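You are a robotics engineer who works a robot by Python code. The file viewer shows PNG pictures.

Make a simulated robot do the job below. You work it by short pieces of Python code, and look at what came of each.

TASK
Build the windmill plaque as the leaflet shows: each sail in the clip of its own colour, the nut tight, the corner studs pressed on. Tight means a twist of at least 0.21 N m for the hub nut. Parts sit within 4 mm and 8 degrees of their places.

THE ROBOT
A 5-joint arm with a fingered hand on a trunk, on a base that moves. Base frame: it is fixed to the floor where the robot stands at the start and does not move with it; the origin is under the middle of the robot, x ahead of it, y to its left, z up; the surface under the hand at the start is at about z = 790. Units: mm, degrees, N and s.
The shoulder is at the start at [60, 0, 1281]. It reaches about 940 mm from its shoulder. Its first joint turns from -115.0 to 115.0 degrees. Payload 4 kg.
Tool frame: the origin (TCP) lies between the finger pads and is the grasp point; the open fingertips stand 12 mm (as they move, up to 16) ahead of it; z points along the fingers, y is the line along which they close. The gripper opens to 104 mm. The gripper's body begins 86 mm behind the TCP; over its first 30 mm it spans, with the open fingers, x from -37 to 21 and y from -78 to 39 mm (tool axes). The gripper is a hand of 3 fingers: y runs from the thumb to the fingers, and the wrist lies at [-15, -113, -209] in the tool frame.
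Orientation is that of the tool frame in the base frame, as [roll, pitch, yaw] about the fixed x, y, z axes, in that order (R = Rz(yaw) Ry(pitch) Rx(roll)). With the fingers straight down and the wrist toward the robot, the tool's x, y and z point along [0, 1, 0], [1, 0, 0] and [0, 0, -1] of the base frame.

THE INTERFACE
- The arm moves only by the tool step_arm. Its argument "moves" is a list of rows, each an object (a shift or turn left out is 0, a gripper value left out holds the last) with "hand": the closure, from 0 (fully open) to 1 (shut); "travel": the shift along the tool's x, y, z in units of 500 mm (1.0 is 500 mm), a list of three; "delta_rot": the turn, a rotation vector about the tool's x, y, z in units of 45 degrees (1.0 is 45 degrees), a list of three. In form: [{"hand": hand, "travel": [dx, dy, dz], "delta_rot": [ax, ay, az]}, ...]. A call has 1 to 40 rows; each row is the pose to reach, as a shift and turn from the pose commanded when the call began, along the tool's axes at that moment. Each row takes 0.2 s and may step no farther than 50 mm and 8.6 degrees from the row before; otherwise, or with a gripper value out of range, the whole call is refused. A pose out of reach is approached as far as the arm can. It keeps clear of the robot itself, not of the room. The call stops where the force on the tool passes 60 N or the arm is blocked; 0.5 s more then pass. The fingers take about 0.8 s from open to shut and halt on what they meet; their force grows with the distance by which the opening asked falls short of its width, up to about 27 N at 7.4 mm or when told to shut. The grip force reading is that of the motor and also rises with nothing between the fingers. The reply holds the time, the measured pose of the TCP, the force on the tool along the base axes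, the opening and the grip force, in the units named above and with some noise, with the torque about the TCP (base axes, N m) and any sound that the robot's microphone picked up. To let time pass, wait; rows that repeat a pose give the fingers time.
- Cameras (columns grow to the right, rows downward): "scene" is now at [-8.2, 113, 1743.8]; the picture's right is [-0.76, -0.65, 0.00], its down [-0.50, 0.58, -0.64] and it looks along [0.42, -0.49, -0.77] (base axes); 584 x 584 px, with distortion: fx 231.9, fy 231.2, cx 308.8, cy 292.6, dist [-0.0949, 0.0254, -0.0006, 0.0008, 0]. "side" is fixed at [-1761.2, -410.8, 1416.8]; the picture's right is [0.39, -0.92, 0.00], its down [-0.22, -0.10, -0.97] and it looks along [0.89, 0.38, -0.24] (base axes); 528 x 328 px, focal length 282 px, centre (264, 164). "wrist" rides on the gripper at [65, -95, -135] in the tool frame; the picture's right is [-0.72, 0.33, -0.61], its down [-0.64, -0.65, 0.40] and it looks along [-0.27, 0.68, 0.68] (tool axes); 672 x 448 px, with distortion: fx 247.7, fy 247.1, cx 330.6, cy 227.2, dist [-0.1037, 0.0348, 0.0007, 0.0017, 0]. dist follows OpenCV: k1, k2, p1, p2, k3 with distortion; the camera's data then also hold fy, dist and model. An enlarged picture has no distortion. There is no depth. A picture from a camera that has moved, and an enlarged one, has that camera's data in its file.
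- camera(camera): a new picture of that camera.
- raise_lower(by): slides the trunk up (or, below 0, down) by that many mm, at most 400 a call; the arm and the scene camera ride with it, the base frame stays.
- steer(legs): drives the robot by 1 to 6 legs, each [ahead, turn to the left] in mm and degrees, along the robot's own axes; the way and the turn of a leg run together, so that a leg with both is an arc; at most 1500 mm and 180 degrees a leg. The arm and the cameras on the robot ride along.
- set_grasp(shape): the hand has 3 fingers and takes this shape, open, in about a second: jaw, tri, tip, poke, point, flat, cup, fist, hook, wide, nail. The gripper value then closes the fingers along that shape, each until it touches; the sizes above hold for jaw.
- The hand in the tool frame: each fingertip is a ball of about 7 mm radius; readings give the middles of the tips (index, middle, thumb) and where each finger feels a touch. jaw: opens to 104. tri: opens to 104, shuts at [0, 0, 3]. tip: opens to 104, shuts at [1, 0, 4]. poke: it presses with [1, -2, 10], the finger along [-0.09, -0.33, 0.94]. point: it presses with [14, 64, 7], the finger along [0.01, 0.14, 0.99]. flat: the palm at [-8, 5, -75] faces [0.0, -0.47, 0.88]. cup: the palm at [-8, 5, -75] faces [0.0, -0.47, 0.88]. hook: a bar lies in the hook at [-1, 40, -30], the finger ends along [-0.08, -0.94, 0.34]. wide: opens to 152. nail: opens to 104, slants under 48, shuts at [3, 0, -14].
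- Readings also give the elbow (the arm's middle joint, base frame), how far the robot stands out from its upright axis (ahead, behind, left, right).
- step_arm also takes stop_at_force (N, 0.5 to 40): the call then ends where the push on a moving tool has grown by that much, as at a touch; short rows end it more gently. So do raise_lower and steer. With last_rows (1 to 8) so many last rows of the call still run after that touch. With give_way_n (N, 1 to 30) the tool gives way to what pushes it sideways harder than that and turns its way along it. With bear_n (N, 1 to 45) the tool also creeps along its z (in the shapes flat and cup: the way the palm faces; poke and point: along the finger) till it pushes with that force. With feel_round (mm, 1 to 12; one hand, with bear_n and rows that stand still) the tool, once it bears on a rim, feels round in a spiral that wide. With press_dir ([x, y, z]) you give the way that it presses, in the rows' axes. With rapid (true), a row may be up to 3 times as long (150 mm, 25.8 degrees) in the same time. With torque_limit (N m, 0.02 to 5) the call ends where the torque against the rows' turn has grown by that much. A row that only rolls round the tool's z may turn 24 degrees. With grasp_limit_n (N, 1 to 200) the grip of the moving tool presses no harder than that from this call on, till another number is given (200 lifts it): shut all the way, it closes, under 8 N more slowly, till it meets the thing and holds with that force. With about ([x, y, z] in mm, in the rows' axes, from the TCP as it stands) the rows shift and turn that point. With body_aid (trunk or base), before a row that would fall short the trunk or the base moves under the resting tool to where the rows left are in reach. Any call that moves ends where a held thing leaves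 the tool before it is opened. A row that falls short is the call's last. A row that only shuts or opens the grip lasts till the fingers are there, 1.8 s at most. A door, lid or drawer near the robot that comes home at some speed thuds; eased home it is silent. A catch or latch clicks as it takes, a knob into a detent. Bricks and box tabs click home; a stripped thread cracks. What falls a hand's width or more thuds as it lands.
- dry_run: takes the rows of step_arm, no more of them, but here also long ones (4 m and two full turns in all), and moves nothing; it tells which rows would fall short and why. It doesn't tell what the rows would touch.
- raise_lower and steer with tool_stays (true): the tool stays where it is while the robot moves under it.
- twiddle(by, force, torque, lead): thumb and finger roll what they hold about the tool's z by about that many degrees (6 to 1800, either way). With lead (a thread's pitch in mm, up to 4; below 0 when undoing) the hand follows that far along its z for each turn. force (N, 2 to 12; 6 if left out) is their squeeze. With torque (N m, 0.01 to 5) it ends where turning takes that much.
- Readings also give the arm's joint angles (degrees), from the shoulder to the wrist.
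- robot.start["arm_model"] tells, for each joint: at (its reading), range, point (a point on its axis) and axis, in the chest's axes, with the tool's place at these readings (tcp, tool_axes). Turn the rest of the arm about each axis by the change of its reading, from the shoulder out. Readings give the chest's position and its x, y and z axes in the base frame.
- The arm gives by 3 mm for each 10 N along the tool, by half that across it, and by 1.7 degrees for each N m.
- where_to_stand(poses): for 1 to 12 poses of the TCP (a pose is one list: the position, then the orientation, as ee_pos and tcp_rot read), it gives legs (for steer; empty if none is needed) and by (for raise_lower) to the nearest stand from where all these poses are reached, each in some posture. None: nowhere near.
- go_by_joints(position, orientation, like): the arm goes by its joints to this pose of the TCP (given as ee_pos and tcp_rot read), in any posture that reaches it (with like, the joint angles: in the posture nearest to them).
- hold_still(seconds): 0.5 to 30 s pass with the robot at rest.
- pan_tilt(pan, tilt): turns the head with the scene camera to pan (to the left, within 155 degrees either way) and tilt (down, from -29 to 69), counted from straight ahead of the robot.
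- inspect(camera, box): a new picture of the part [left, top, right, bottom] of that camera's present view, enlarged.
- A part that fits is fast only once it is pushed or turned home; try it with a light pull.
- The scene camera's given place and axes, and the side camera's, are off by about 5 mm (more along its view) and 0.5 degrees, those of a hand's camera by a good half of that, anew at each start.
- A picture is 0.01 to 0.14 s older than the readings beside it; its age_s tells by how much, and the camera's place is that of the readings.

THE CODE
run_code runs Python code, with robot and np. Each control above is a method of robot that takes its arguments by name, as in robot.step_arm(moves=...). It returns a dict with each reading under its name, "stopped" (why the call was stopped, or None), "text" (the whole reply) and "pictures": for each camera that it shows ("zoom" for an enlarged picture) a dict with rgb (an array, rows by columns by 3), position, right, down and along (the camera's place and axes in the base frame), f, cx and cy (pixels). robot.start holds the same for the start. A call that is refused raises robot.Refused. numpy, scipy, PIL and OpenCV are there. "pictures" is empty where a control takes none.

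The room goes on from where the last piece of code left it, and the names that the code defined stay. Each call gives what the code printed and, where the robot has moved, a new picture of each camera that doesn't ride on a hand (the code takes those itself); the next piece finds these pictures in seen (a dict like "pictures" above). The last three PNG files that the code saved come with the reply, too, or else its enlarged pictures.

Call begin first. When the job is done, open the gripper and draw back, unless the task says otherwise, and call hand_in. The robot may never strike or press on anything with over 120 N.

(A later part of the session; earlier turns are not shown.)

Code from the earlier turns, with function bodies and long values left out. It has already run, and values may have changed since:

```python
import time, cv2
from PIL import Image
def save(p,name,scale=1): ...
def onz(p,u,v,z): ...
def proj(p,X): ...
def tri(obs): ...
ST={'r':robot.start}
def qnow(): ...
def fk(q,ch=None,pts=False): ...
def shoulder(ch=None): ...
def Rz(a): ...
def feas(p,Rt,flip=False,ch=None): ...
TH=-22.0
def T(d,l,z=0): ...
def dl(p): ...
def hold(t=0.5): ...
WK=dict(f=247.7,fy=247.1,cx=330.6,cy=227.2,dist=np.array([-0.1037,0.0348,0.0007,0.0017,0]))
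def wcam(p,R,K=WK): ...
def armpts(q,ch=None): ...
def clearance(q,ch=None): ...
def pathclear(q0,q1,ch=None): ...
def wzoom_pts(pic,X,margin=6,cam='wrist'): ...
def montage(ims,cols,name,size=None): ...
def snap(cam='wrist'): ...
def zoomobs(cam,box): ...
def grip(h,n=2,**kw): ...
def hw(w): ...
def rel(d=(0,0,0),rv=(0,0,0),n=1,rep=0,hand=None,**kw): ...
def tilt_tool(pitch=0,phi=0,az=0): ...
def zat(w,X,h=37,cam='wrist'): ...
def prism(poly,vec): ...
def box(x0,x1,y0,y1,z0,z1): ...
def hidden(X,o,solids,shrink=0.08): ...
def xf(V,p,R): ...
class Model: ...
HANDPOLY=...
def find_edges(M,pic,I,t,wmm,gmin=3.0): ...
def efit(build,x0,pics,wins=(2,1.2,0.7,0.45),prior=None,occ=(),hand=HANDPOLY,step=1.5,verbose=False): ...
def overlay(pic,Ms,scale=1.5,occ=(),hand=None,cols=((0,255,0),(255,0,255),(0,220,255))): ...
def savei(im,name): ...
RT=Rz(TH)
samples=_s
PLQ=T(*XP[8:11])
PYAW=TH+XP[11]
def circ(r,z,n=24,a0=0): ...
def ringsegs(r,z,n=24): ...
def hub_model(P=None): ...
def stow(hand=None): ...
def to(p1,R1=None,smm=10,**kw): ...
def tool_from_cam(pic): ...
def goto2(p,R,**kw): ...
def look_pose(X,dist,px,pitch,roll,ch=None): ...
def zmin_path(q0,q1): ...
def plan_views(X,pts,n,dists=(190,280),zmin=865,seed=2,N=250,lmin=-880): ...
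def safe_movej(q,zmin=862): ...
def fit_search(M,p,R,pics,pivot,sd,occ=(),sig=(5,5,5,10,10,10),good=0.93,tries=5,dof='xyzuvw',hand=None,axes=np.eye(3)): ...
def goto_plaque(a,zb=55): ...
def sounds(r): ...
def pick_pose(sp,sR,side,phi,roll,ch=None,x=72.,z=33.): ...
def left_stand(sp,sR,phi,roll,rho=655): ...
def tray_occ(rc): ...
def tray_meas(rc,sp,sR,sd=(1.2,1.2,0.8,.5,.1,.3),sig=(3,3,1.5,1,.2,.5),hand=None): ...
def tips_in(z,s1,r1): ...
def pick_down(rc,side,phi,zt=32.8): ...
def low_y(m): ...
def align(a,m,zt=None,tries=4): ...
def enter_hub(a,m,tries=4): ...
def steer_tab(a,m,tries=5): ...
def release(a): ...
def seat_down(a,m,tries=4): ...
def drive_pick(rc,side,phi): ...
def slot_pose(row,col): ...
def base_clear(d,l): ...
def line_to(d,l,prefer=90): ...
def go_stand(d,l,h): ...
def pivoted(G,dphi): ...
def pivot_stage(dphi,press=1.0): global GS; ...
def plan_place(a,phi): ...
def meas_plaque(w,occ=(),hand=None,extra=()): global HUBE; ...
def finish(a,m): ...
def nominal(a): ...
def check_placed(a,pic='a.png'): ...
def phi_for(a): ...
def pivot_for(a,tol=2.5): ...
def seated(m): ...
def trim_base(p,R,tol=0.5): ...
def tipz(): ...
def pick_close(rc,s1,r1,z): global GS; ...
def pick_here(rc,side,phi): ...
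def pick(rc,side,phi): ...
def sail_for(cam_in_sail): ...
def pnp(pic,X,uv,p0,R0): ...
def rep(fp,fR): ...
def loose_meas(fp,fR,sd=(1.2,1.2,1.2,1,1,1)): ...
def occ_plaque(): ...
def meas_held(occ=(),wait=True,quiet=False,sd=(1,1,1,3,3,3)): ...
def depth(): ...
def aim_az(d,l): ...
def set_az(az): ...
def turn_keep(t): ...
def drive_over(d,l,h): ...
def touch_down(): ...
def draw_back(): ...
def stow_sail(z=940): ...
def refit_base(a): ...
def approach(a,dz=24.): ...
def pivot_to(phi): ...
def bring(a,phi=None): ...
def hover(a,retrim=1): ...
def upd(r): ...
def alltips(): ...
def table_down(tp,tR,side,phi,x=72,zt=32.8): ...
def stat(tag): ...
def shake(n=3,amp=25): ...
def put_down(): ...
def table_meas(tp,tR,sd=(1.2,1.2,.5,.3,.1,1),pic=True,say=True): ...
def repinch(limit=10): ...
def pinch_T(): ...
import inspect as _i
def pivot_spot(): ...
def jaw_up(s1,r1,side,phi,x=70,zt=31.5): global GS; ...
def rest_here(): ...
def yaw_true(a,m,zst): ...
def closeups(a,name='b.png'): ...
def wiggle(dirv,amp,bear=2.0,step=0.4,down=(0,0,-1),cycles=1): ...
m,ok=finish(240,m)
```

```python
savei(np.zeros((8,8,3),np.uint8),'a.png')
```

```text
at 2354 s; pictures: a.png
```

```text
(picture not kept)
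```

```python
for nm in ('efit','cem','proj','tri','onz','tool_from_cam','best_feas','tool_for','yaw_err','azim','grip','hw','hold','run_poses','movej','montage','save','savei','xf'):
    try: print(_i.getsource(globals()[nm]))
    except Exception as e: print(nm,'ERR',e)
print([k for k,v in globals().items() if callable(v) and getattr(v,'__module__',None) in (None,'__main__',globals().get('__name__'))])
savei(np.zeros((8,8,3),np.uint8),'a.png')
```

```text
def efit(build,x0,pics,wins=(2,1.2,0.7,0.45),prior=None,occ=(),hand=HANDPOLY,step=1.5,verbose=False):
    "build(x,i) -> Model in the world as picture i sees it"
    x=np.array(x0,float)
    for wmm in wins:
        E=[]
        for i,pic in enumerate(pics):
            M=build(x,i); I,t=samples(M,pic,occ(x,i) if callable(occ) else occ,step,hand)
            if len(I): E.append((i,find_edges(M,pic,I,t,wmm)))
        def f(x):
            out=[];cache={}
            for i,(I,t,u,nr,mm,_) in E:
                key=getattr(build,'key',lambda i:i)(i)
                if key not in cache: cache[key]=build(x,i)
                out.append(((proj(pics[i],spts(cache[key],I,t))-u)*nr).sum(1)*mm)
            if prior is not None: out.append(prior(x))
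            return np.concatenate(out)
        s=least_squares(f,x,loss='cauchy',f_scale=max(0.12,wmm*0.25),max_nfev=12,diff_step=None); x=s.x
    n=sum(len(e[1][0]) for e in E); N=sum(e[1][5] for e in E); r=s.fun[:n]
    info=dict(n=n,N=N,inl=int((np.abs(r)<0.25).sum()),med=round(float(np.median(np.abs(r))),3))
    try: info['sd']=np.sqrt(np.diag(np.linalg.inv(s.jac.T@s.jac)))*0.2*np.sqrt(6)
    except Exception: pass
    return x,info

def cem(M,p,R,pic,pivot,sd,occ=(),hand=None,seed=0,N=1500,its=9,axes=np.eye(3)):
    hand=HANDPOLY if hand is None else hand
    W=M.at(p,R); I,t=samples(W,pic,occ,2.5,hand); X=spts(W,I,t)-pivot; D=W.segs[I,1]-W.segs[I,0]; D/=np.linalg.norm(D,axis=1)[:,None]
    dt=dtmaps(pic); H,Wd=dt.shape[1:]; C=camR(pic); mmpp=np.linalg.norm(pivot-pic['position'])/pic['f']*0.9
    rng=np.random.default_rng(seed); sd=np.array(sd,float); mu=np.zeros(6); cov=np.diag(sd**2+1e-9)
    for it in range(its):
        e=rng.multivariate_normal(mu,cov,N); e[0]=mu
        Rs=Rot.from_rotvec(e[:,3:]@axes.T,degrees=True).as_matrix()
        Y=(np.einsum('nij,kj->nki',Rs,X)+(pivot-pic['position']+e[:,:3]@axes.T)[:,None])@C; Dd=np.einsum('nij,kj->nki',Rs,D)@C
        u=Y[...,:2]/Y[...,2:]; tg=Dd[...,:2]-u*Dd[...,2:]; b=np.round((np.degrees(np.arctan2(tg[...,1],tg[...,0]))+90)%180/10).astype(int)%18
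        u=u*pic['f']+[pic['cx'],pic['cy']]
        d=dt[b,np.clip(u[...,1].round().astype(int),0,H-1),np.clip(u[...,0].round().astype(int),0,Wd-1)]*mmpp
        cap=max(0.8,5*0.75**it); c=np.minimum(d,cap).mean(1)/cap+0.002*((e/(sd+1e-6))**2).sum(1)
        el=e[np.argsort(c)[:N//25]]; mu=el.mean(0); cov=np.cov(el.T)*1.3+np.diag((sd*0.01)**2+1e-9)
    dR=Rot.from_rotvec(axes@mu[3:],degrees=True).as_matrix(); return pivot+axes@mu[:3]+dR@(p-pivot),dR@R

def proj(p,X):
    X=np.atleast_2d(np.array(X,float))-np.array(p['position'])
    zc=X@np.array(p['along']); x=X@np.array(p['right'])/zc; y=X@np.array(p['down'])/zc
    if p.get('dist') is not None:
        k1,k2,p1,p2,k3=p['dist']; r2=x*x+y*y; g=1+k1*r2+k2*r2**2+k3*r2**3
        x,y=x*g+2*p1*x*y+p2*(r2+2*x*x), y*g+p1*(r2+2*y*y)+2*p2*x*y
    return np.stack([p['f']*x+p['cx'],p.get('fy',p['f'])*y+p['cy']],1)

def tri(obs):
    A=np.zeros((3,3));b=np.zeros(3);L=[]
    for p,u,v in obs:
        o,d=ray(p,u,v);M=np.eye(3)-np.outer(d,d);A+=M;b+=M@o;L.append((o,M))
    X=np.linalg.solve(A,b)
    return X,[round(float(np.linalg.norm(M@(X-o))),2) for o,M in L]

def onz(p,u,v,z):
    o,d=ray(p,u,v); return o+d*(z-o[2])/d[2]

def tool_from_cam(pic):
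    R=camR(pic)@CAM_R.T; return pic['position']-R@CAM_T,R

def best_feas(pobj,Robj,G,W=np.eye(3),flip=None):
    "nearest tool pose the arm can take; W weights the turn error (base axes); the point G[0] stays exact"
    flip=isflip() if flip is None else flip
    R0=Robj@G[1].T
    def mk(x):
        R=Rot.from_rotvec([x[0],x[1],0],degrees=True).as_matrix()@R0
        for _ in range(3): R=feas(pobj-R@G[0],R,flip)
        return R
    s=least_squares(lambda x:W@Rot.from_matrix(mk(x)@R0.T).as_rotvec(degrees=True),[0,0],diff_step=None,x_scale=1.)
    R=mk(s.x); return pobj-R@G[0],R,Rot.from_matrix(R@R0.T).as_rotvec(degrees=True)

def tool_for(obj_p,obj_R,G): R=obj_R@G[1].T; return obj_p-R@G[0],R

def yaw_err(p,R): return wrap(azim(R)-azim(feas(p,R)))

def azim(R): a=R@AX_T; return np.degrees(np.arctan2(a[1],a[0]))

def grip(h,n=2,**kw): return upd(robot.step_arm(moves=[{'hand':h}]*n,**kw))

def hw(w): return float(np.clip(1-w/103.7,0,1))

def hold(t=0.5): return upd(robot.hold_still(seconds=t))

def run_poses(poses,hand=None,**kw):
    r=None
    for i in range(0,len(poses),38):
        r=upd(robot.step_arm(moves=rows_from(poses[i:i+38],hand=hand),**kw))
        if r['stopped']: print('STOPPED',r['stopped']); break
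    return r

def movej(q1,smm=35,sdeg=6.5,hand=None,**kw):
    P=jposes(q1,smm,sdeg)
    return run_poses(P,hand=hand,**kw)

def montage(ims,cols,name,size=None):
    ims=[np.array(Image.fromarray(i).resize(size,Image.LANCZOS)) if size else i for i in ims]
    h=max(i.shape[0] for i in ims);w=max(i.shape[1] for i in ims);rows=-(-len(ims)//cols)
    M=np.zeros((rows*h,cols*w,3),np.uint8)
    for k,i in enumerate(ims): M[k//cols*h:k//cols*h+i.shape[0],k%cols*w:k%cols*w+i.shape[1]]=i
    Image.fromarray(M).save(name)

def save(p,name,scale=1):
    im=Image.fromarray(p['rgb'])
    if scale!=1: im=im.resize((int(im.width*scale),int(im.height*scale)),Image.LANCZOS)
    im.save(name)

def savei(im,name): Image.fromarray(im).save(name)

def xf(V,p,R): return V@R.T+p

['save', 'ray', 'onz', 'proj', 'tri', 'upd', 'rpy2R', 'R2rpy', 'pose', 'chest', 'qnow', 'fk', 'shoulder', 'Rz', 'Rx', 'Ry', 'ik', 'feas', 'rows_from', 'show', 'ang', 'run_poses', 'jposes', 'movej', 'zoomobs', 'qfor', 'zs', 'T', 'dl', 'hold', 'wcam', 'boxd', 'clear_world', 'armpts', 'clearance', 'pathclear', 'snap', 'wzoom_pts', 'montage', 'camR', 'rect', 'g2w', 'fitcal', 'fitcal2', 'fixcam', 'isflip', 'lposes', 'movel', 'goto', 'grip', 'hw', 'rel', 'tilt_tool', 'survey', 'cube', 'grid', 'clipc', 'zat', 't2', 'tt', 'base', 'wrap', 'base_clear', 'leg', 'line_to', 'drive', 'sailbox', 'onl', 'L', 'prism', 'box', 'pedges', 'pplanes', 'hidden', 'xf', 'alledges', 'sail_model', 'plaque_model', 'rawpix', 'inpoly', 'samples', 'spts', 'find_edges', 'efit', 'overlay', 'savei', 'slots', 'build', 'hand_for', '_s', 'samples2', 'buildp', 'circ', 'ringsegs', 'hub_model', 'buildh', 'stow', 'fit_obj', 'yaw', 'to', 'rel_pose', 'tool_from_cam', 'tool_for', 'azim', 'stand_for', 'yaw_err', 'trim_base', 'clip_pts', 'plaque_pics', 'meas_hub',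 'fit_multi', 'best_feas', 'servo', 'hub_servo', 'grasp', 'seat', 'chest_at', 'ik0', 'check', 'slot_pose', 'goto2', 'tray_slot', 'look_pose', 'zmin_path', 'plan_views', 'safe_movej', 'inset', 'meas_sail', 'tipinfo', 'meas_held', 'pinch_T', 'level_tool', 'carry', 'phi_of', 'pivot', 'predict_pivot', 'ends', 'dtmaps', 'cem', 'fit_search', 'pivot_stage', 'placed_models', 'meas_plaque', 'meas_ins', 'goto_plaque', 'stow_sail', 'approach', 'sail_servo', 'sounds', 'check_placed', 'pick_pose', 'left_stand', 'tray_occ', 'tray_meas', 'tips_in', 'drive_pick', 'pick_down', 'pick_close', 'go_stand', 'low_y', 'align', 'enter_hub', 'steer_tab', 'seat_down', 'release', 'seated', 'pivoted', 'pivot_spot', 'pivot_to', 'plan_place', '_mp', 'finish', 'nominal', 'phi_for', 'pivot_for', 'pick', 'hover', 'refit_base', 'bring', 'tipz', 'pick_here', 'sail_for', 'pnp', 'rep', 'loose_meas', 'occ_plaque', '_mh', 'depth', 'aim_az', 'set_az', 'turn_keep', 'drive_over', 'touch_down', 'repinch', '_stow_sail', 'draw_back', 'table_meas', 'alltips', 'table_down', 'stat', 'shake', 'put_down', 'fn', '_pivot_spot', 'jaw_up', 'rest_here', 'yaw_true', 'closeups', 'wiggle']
at 2354 s; pictures: a.png
```

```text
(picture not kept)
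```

```python
def best_view(X,want,pts,N=300,zmin=885,dists=(170,300),seed=1,minclear=35):
    rng=np.random.default_rng(seed); C=[]
    for k in range(N):
        q=look_pose(X,rng.uniform(*dists),(rng.uniform(130,330),rng.uniform(130,300)),rng.uniform(0,110),rng.uniform(-70,110))
        if q is None: continue
        P,rad=armpts(q); p,R=fk(q)
        if (P[:,2]-rad).min()>zmin and clearance(q)>minclear:
            c=wcam(p,R); u=proj(c,pts)
            if u.min()>5 and u[:,1].max()<443: C.append((np.linalg.norm(c['position']-want),q,c['position']))
    C.sort(key=lambda c:c[0]); return C
rel((0,0,40),n=3)
C=best_view(PLQ+[0,0,30],PLQ+[0,0,290],PLQ+circ(150,30,12)); print(len(C),[(round(c[0]),c[1].round(),dl(c[2]).round()) for c in C[:3]])
savei(np.zeros((8,8,3),np.uint8),'a.png')
```

```text
16 [(21, array([ 6., 66., 43., 55., 55.]), array([ 762.,  220., 1115.])), (53, array([ 3., 58., 56., 50., 60.]), array([ 753.,  258., 1128.])), (56, array([ 3., 61., 51., 59., 54.]), array([ 754.,  267., 1116.]))]
at 2356 s; pictures: scene, side, a.png
```

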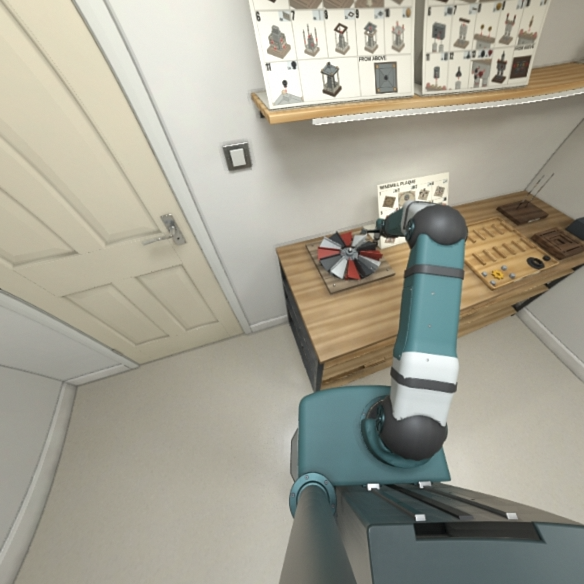

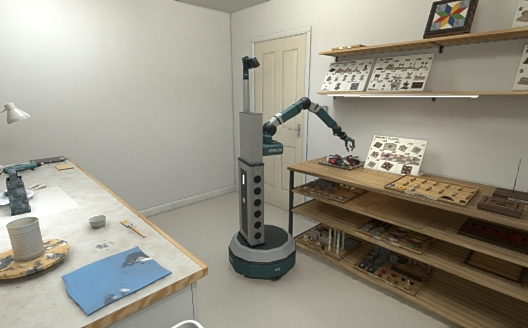

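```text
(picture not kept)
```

```python
q=C[0][1]; print(pathclear(qnow(),q),zmin_path(qnow(),q)); safe_movej(q,zmin=880); hold()
w=snap(); z=wzoom_pts(w,PLQ+np.vstack([circ(215,0,4,45)@Rz(PYAW).T]),margin=4); save(z,'a.png',1.8); TOPW=w
print(z['rgb'].shape)
```

```text
73.67706461463266 901.0282472969046
(448, 672, 3)
at 2358 s; pictures: scene, side, a.png
```

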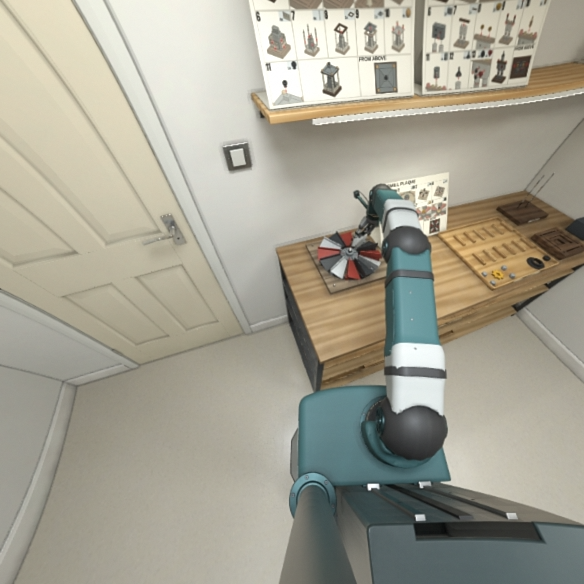

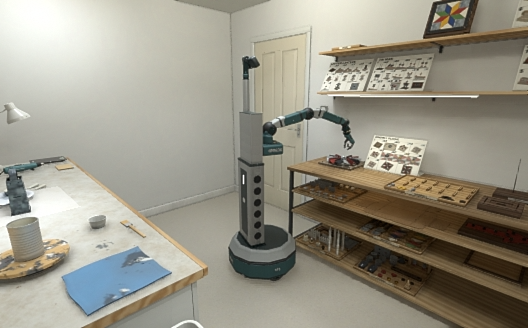

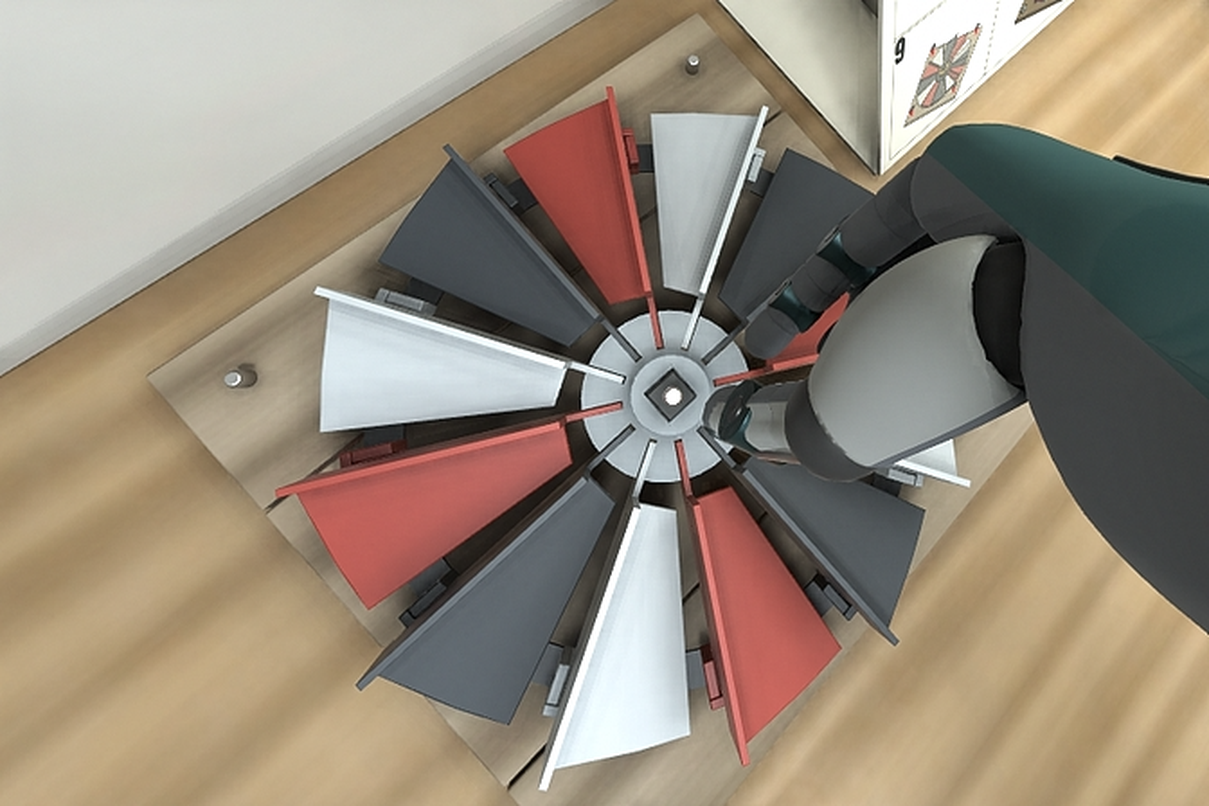

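```python
draw_back(); stow(); go_stand(-20,-330,0)
LC=T(790,-195,905)
pts=np.array([T(720,-410,800),T(720,20,800),T(900,-410,1050),T(900,20,1050)])
s=snap('scene'); z=wzoom_pts(s,pts,margin=2,cam='scene'); save(z,'b.png',1.0)
w=snap(); save(w,'a.png',1.2)
```

```text
base [ -19.5 -343.8    1.1] [-145.6, -305.7, -21.0] [-146.9, -311.5, 1141.7] t 2380.4
at 2380 s; pictures: scene, side, b.png, a.png
```

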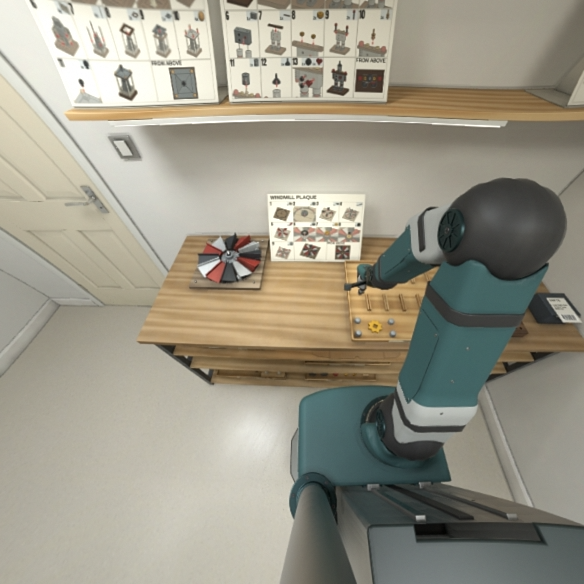

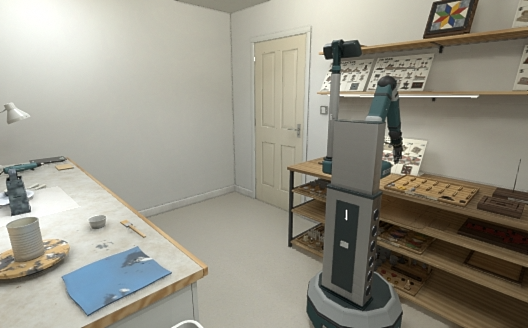

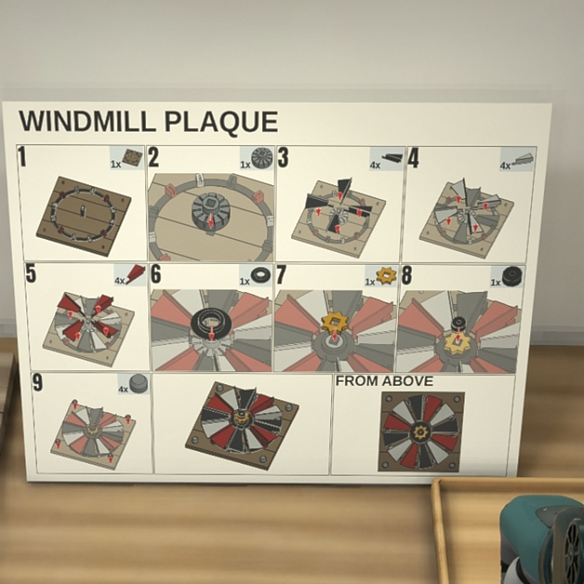

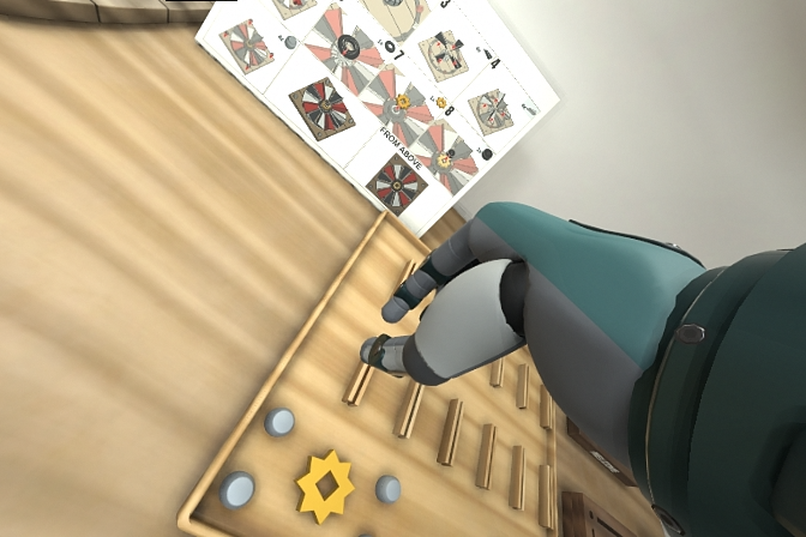

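```python
def rot(im,a):
    return np.array(Image.fromarray(im).rotate(a,resample=Image.BICUBIC))
bs=[(290,40),(335,88),(374,132),(330,153)]
ims=[rot(zoomobs('wrist',[x-48,max(0,y-32),x+48,max(0,y-32)+64])['rgb'],48) for x,y in bs]
montage(ims,2,'a.png')
```

```text
at 2380 s; pictures: a.png
```

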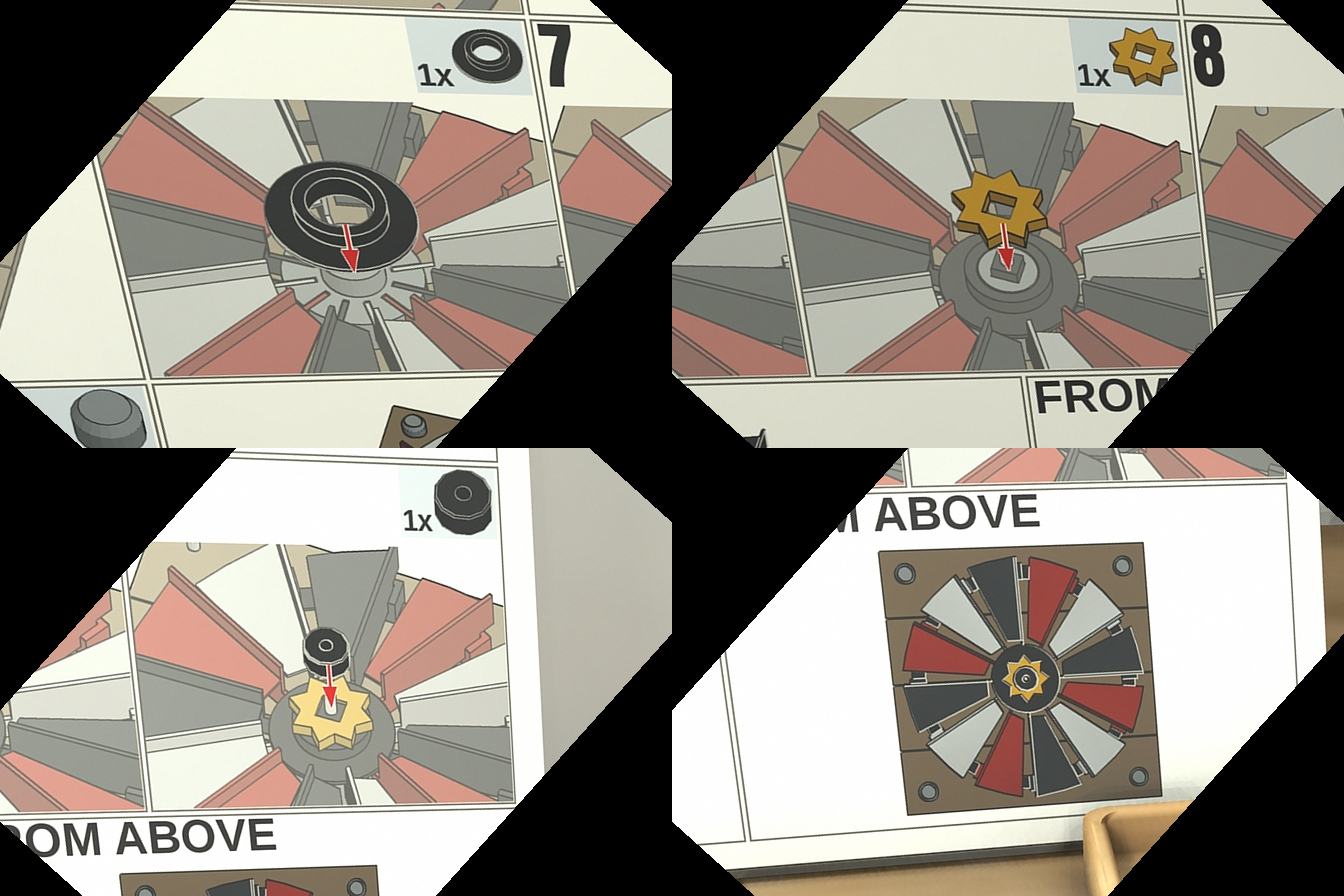

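```python
s=snap('scene')
XR=T(400,-700,800); pts=np.array([T(d,l,800) for d in (350,450) for l in (-610,-775)])
V=plan_views(XR,pts,3,dists=(170,250),zmin=865,N=200)
print([(v[0].round(),dl(v[1]).round()) for v in V])
RV=[]
for q,_ in V:
    safe_movej(q); hold(); w=snap(); RV.append((w,wzoom_pts(w,pts,margin=4)))
montage([v[1]['rgb'] for v in RV],2,'a.png')
```

```text
[(array([ 43.,  44., 145., -87., -51.]), array([ 278., -520.,  910.])), (array([ 56.,  34., 141., -56., -41.]), array([ 254., -577.,  954.])), (array([ 46.,  35., 127., -29., -36.]), array([ 335., -576.,  971.]))]
at 2388 s; pictures: scene, side, a.png
```

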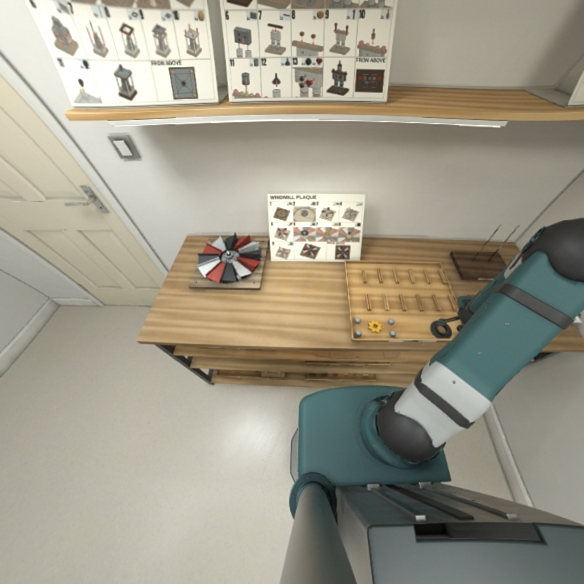

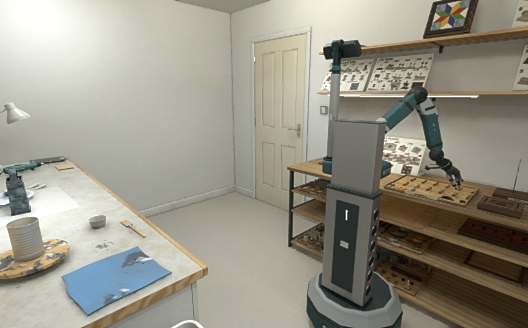

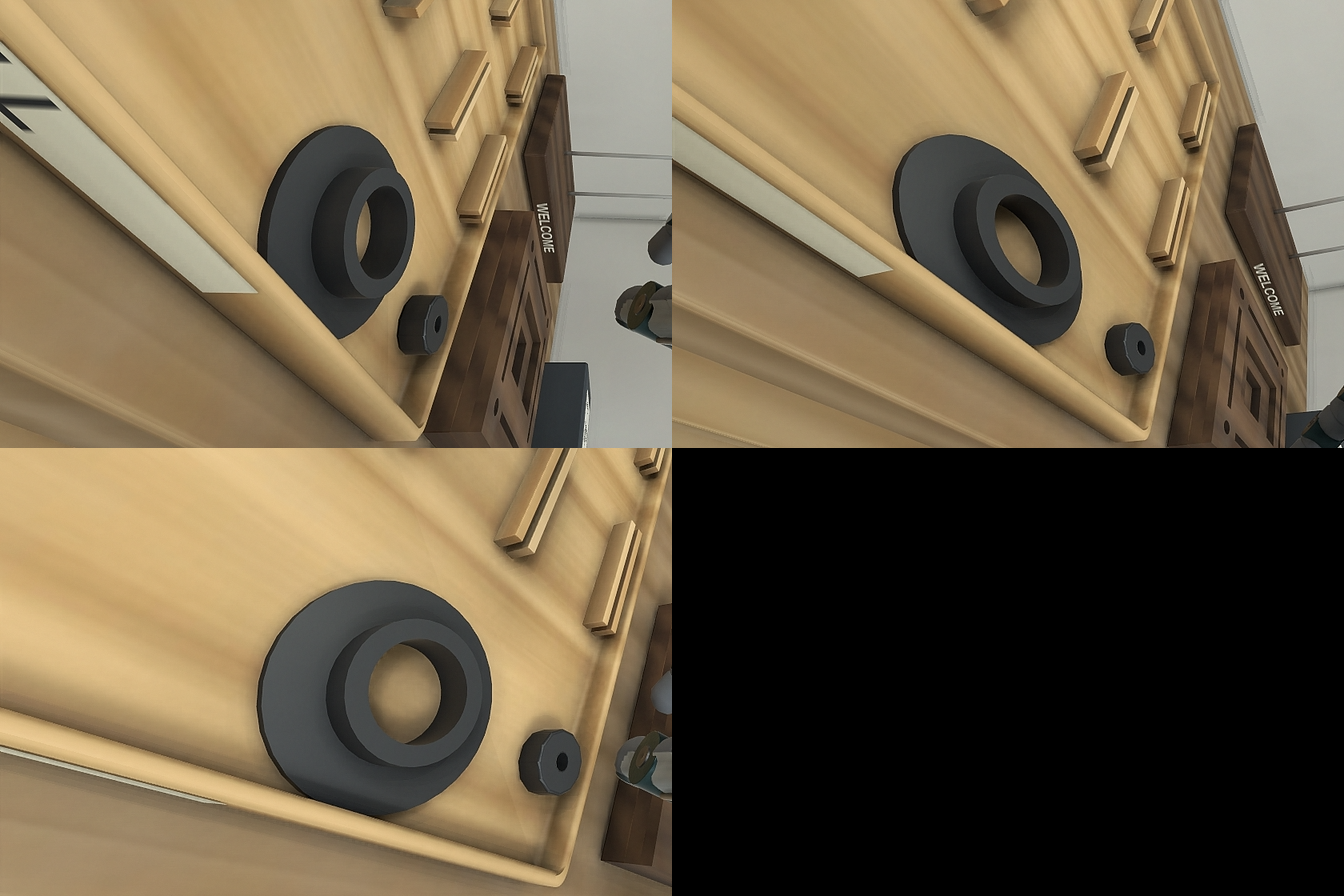

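```python
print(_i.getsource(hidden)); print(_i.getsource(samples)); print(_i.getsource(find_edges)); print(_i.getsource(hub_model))
Z=[v[1] for v in RV]
XR,e=tri([(Z[0],382,232),(Z[1],360,240),(Z[2],418,244)]); print(dl(XR),e)
XN,e=tri([(Z[0],437,324),(Z[1],469,348),(Z[2],562,314)]); print(dl(XN),e)
for u in ((369,248),(467,244),(345,245),(487,245)): print(np.linalg.norm((onz(Z[2],*u,XR[2])-XR)[:2]))
print(np.linalg.norm((onz(Z[2],261,245,798)-XR)[:2]), np.linalg.norm((onz(Z[2],563,282,XN[2])-XN)[:2]))
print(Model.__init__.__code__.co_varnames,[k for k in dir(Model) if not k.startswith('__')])
savei(np.zeros((8,8,3),np.uint8),'a.png')
```

```text
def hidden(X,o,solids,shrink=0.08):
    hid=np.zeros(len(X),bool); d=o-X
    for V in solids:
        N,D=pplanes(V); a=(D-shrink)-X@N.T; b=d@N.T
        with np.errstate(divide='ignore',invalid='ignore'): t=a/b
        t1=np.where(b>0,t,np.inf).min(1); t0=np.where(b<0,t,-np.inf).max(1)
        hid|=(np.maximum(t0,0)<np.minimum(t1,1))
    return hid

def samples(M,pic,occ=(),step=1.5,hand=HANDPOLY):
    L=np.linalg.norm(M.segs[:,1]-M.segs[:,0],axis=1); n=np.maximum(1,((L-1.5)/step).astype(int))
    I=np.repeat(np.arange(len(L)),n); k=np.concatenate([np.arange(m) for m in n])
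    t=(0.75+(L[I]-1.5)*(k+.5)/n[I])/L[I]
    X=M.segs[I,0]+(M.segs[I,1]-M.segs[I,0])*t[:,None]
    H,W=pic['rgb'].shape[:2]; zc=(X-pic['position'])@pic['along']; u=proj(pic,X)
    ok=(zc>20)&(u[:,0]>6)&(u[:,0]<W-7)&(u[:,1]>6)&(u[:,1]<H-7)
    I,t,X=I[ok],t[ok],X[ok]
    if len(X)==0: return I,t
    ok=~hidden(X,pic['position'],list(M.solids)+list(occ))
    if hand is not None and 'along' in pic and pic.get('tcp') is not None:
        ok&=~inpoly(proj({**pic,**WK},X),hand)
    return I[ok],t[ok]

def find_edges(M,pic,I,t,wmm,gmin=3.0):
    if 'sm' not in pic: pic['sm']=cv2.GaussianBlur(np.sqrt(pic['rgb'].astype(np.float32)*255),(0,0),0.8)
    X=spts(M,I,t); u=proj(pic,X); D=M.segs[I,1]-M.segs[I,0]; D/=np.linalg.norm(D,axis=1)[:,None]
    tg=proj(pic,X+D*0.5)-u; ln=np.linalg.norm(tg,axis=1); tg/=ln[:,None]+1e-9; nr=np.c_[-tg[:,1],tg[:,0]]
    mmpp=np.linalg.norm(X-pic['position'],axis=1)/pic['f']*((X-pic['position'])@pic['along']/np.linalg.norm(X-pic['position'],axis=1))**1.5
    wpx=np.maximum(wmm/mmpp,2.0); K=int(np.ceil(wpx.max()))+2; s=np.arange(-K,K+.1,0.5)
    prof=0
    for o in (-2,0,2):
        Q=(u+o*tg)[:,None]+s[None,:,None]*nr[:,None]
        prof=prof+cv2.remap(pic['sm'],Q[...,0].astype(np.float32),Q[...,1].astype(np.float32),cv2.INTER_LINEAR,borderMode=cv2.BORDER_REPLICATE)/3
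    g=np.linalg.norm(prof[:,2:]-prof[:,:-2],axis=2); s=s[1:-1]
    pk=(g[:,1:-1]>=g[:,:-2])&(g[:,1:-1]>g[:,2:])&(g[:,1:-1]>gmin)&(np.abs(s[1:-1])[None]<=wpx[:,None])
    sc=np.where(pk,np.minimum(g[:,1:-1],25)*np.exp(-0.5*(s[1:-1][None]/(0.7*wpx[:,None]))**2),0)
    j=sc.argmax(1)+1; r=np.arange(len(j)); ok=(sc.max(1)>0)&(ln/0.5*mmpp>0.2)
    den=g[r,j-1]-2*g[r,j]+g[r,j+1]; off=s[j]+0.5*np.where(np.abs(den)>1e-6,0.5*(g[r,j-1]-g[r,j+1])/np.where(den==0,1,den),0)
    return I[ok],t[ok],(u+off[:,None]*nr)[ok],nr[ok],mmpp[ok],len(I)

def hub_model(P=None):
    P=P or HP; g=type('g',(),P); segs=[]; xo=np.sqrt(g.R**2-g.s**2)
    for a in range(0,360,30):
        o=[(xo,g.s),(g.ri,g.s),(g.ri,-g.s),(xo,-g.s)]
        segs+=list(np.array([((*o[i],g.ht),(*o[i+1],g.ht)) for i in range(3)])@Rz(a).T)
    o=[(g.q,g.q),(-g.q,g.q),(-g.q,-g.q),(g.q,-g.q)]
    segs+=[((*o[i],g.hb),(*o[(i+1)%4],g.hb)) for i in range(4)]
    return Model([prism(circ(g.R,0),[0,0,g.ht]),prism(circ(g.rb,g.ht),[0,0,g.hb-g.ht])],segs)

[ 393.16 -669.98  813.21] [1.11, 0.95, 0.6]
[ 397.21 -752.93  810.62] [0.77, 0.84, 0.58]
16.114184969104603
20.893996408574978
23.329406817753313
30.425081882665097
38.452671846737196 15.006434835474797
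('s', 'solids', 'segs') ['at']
at 2388 s; pictures: a.png
```

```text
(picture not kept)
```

```python
def wedges(r0,r1,z0,z1,n=16):
    a=circ(r0,z0,n); b=circ(r1,z0,n)
    return [prism([a[i],b[i],b[(i+1)%n],a[(i+1)%n]],[0,0,z1-z0]) for i in range(n)]
def ring_model(P):
    Rf,tf,Rc,Ri,H=P
    segs=ringsegs(Rf,0,36)+ringsegs(Rf,tf,36)+ringsegs(Rc,H,28)+ringsegs(Ri,H,24)+ringsegs(Ri,0,24)
    return Model(wedges(Ri+0.35,Rc,0,H)+wedges(Rc-1,Rf,0,tf),segs)
TRAYOCC=[xf(box(335,346,-790,-310,790,808),np.zeros(3),RT)]
def bld(x,i): return ring_model(x[3:]).at(np.array(x[:3]),np.eye(3))
bld.key=lambda i:0
x0=np.r_[XR[:2],797,42,2.5,26,18.5,16]
x,info=efit(bld,x0,Z,wins=(4,2.5,1.5,1,0.6),occ=TRAYOCC,step=2.5); print(dl(x[:3]),x[3:],info)
RINGP=x[3:].copy(); RM=ring_model(RINGP); RING0=x[:3].copy()
montage([overlay(z,bld(x,0),1,TRAYOCC) for z in Z],2,'a.png')
```

```text
[ 395.17 -672.25  797.1 ] [42.42  1.75 26.1  18.79 14.9 ] {'n': 428, 'N': 481, 'inl': 233, 'med': 0.212, 'sd': array([0.1 , 0.22, 0.3 , 0.12, 0.33, 0.11, 0.14, 0.27])}
at 2388 s; pictures: a.png
```

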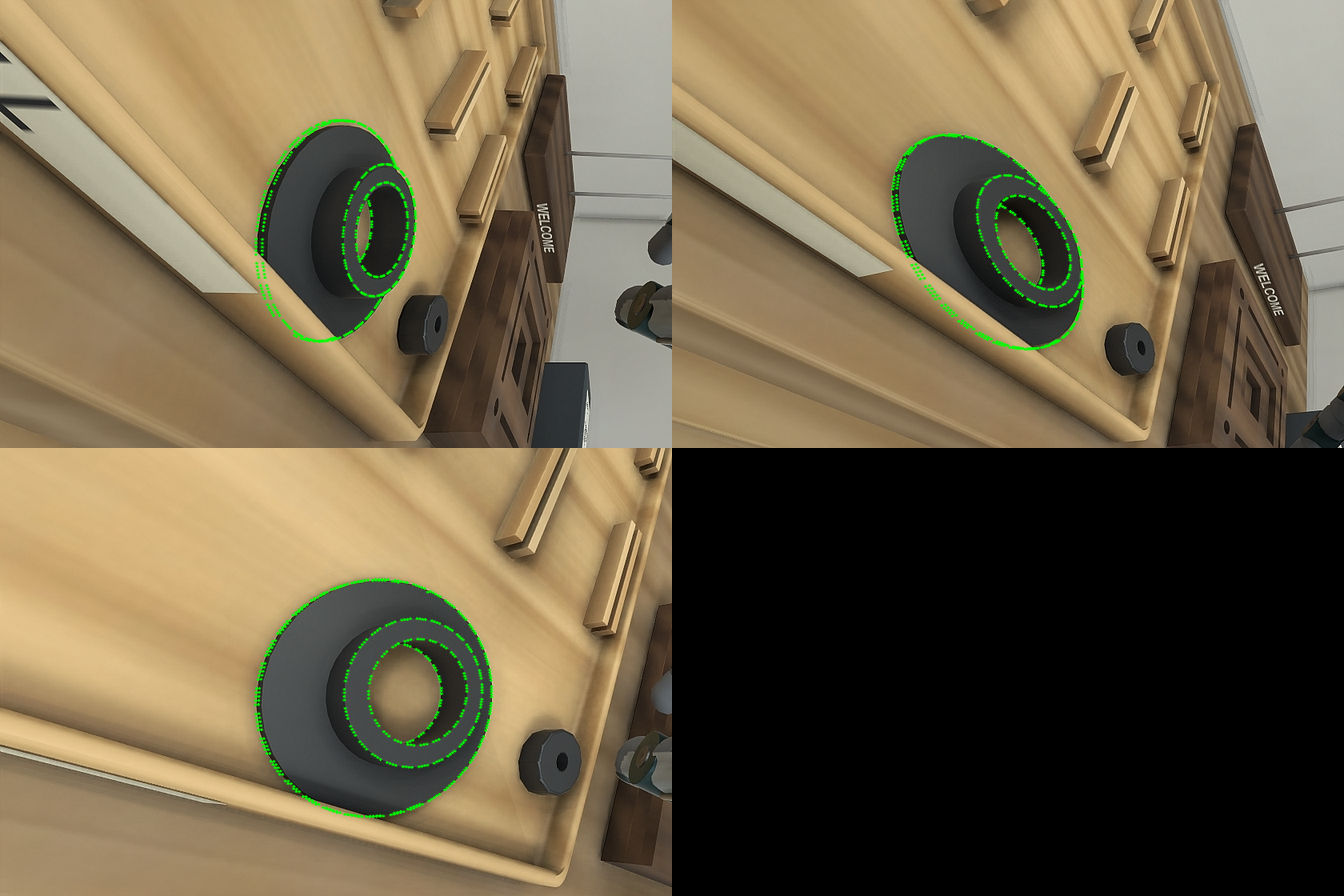

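```python
TRAYOCC=[xf(box(340,350,-790,-310,790,811),np.zeros(3),RT)]
def fit_dims(mk,p0,P0,Z,yaw0=None,wins=(2.5,1.5,1,0.6,0.4),step=2.0,occ=(),sd=0.8):
    n=len(P0); cache={}
    def b(x,i): return mk(x[4:4+n]).at(x[:3]+x[4+n+3*i:7+n+3*i],Rz(x[3]))
    x0=np.r_[p0,yaw0 or 0,P0,np.zeros(3*len(Z))]
    x,info=efit(b,x0,Z,wins=wins,occ=occ,step=step,prior=lambda x:np.r_[x[4+n:]/sd*0.5,(x[3]-x0[3])*(0.005 if yaw0 is not None else 10)])
    print(dl(x[:3]),round(x[3]-TH,1),x[4:4+n],{k:info[k] for k in ('n','N','inl','med')},x[4+n:].round(1))
    return x,[overlay(z,b(x,i),1,occ) for i,z in enumerate(Z)]
x,ims=fit_dims(ring_model,RING0,RINGP,Z,occ=TRAYOCC); RINGP=x[4:9].copy(); RM=ring_model(RINGP); RING0=x[:3].copy()
zn=zat(RV[2][0],XN-[0,0,6],h=24)
montage(ims+[zn['rgb']],2,'a.png')
```

```text
[ 394.29 -670.83  797.78] 22.0 [41.34  2.86 25.65 18.56 15.16] {'n': 502, 'N': 513, 'inl': 475, 'med': 0.023} [-1.  -1.2 -0.4  0.  -0.   0.1  0.   0.1  1.6]
at 2388 s; pictures: a.png
```

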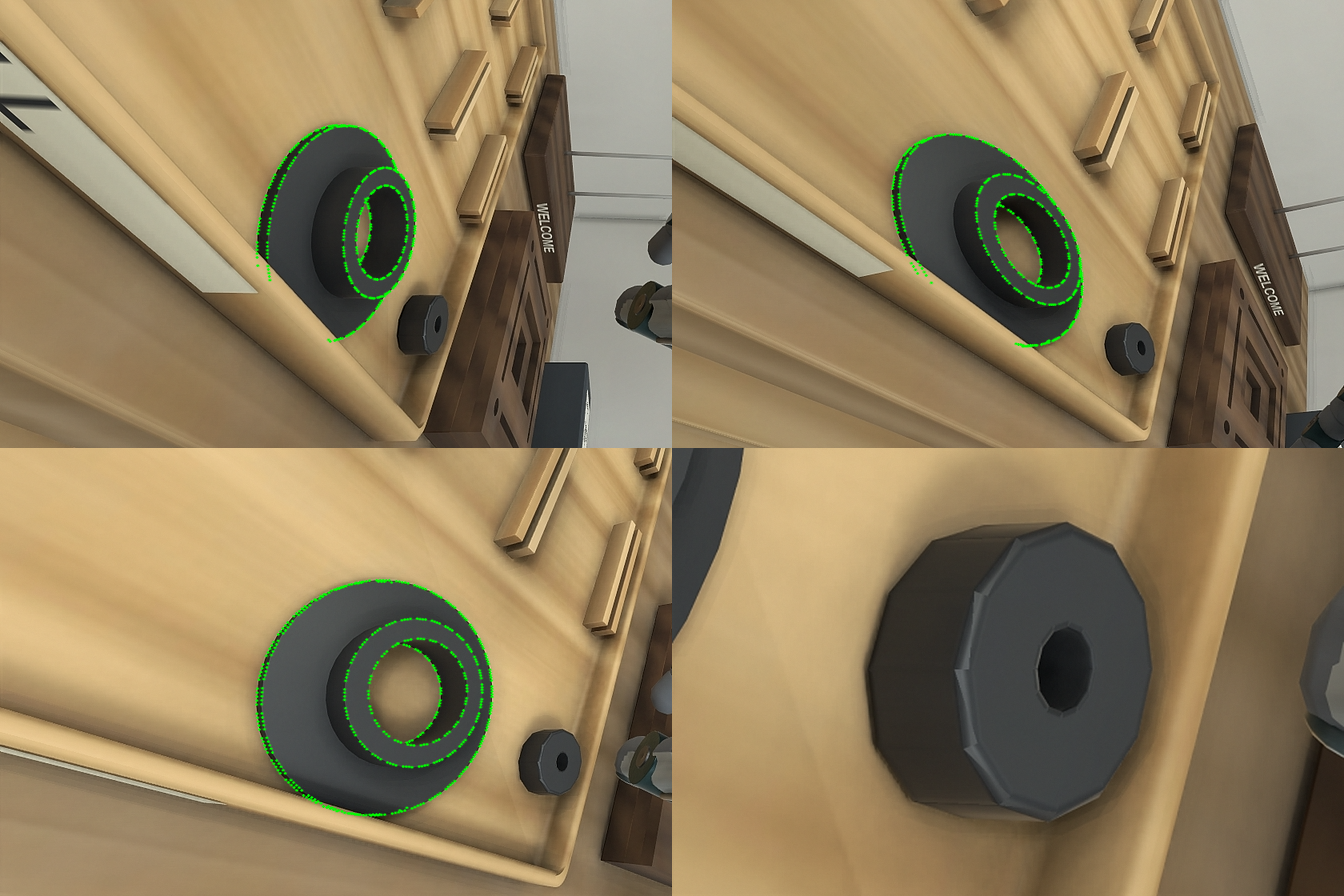

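```python
RINGP=np.array([42,2.9,26.06,18.86,15.4]); RM=ring_model(RINGP)
RBOX=np.vstack([circ(43,0,12),circ(27,16,12)])
def vert(p): return feas(p,tilt_tool(0,0,np.degrees(np.arctan2(*(p-shoulder())[1::-1]))))
def meas_ring(p,R,dof='xyz',occ=(),sd=(2,2,2,0,0,0),hand=None,w=None):
    if w is None: hold(); w=snap()
    z=wzoom_pts(w,xf(RBOX,p,R),margin=8); hand=HANDPOLY if hand is None else hand
    p1,R1,info=fit_search(RM,p,R,[z],p+R@[0,0,10],sd,occ,dof=dof,good=0.85,hand=hand,tries=3)
    return p1,R1,info,z,w
RING0[2]=795.5
p=RING0+[0,0,90]; goto2(p,vert(p),minclear=15)
upd(robot.set_grasp(shape='tri')); grip(hw(68),n=3); print(ST['r']['fingertips'])
p=RING0+[0,0,45]; to(p,vert(p),smm=15)
rp,rR,info,z,w=meas_ring(RING0,np.eye(3),occ=TRAYOCC); print(dl(rp),info); print(ST['r']['joint angles'])
montage([overlay(z,RM.at(rp,rR),1,TRAYOCC,HANDPOLY),w['rgb']],2,'a.png')
```

```text
[[8.0, 42.1, 3.2], [-8.3, 42.3, 4.1], [0.2, -41.3, 2.5]]
[ 395.79 -671.57  795.79] {'n': 160, 'N': 183, 'inl': 156, 'med': 0.024, 'sd': array([0.07, 0.2 , 0.4 ]), 'q': 0.852}
[45.6, 39.2, 0.0, 125.8, 0.0, -22.1, -0.1]
at 2394 s; pictures: scene, side, a.png
```

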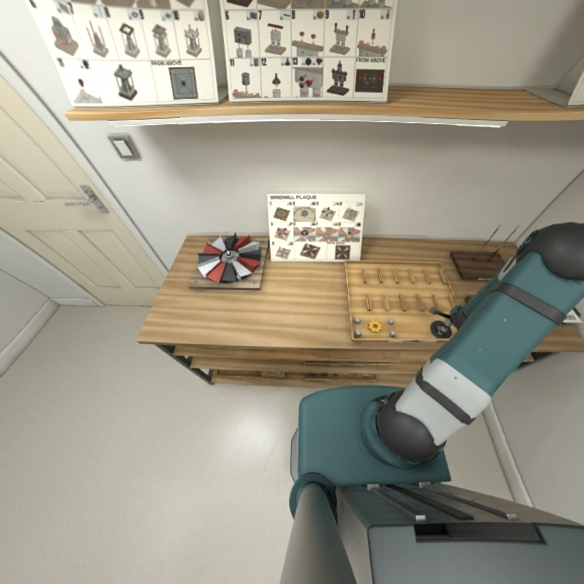

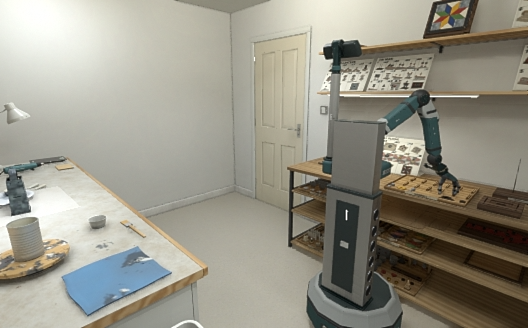

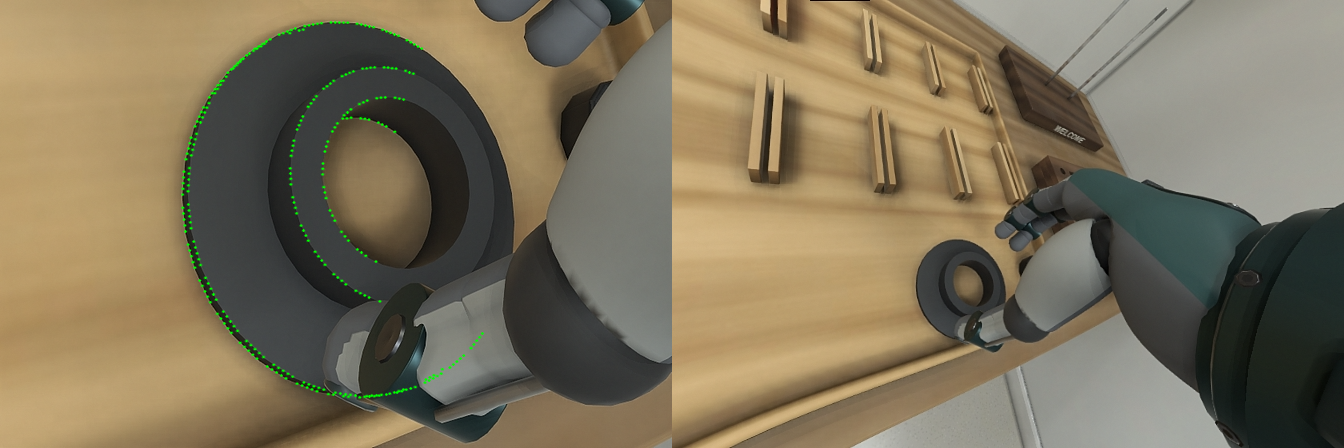

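```python
print(WK if not isinstance(WK,dict) else {k:v for k,v in WK.items()}); print(HANDPOLY)
def rawtool(X):
    c=wcam(np.zeros(3),np.eye(3)); return proj(c,X)
def hmask():
    f=np.array(ST['r']['fingertips']); t=rawtool(f[2])[0]; u=rawtool(f[0])[0]
    return np.array([t+(-15,-12),t+(8,-24),(336,min(t[1]-24,290)),(338,max(u[1]+14,262)),u+(0,15),u+(-15,6),u+(-13,-16),u+(18,-42),(400,160),(672,160),(672,448),(330,448),t+(15,30),t+(-15,16)])
im=w['rgb'].copy(); cv2.polylines(im,[hmask().astype(np.int32)],True,(0,255,0),1)
for k in (8,0):
    p,R=tool_from_cam(z); r=rel(rp+[0,0,14.3+k]-p,n=7,stop_at_force=2.5); rp,rR,info,z,w=meas_ring(rp,rR,occ=TRAYOCC,hand=hmask())
    p,R=tool_from_cam(z); print(info['q'],'ring in tool',R.T@(rp-p),r['stopped'],ST['r']['mean force'])
montage([overlay(z,RM.at(rp,rR),1,TRAYOCC,hmask()),im],2,'a.png')
```

```text
{'f': 247.7, 'fy': 247.1, 'cx': 330.6, 'cy': 227.2, 'dist': array([-0.1 ,  0.03,  0.  ,  0.  ,  0.  ])}
[[296 285]
 [310 245]
 [335 215]
 [400 165]
 [480 175]
 [590 218]
 [672 200]
 [672 448]
 [535 448]
 [440 295]
 [370 330]
 [345 328]
 [298 316]]
0.994 ring in tool [-1.   -0.05 22.33] None [-0.23, 0.04, -0.32]
0.979 ring in tool [ 0.11 -0.68 14.36] None [0.53, 0.27, 2.2]
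at 2398 s; pictures: scene, side, a.png
```

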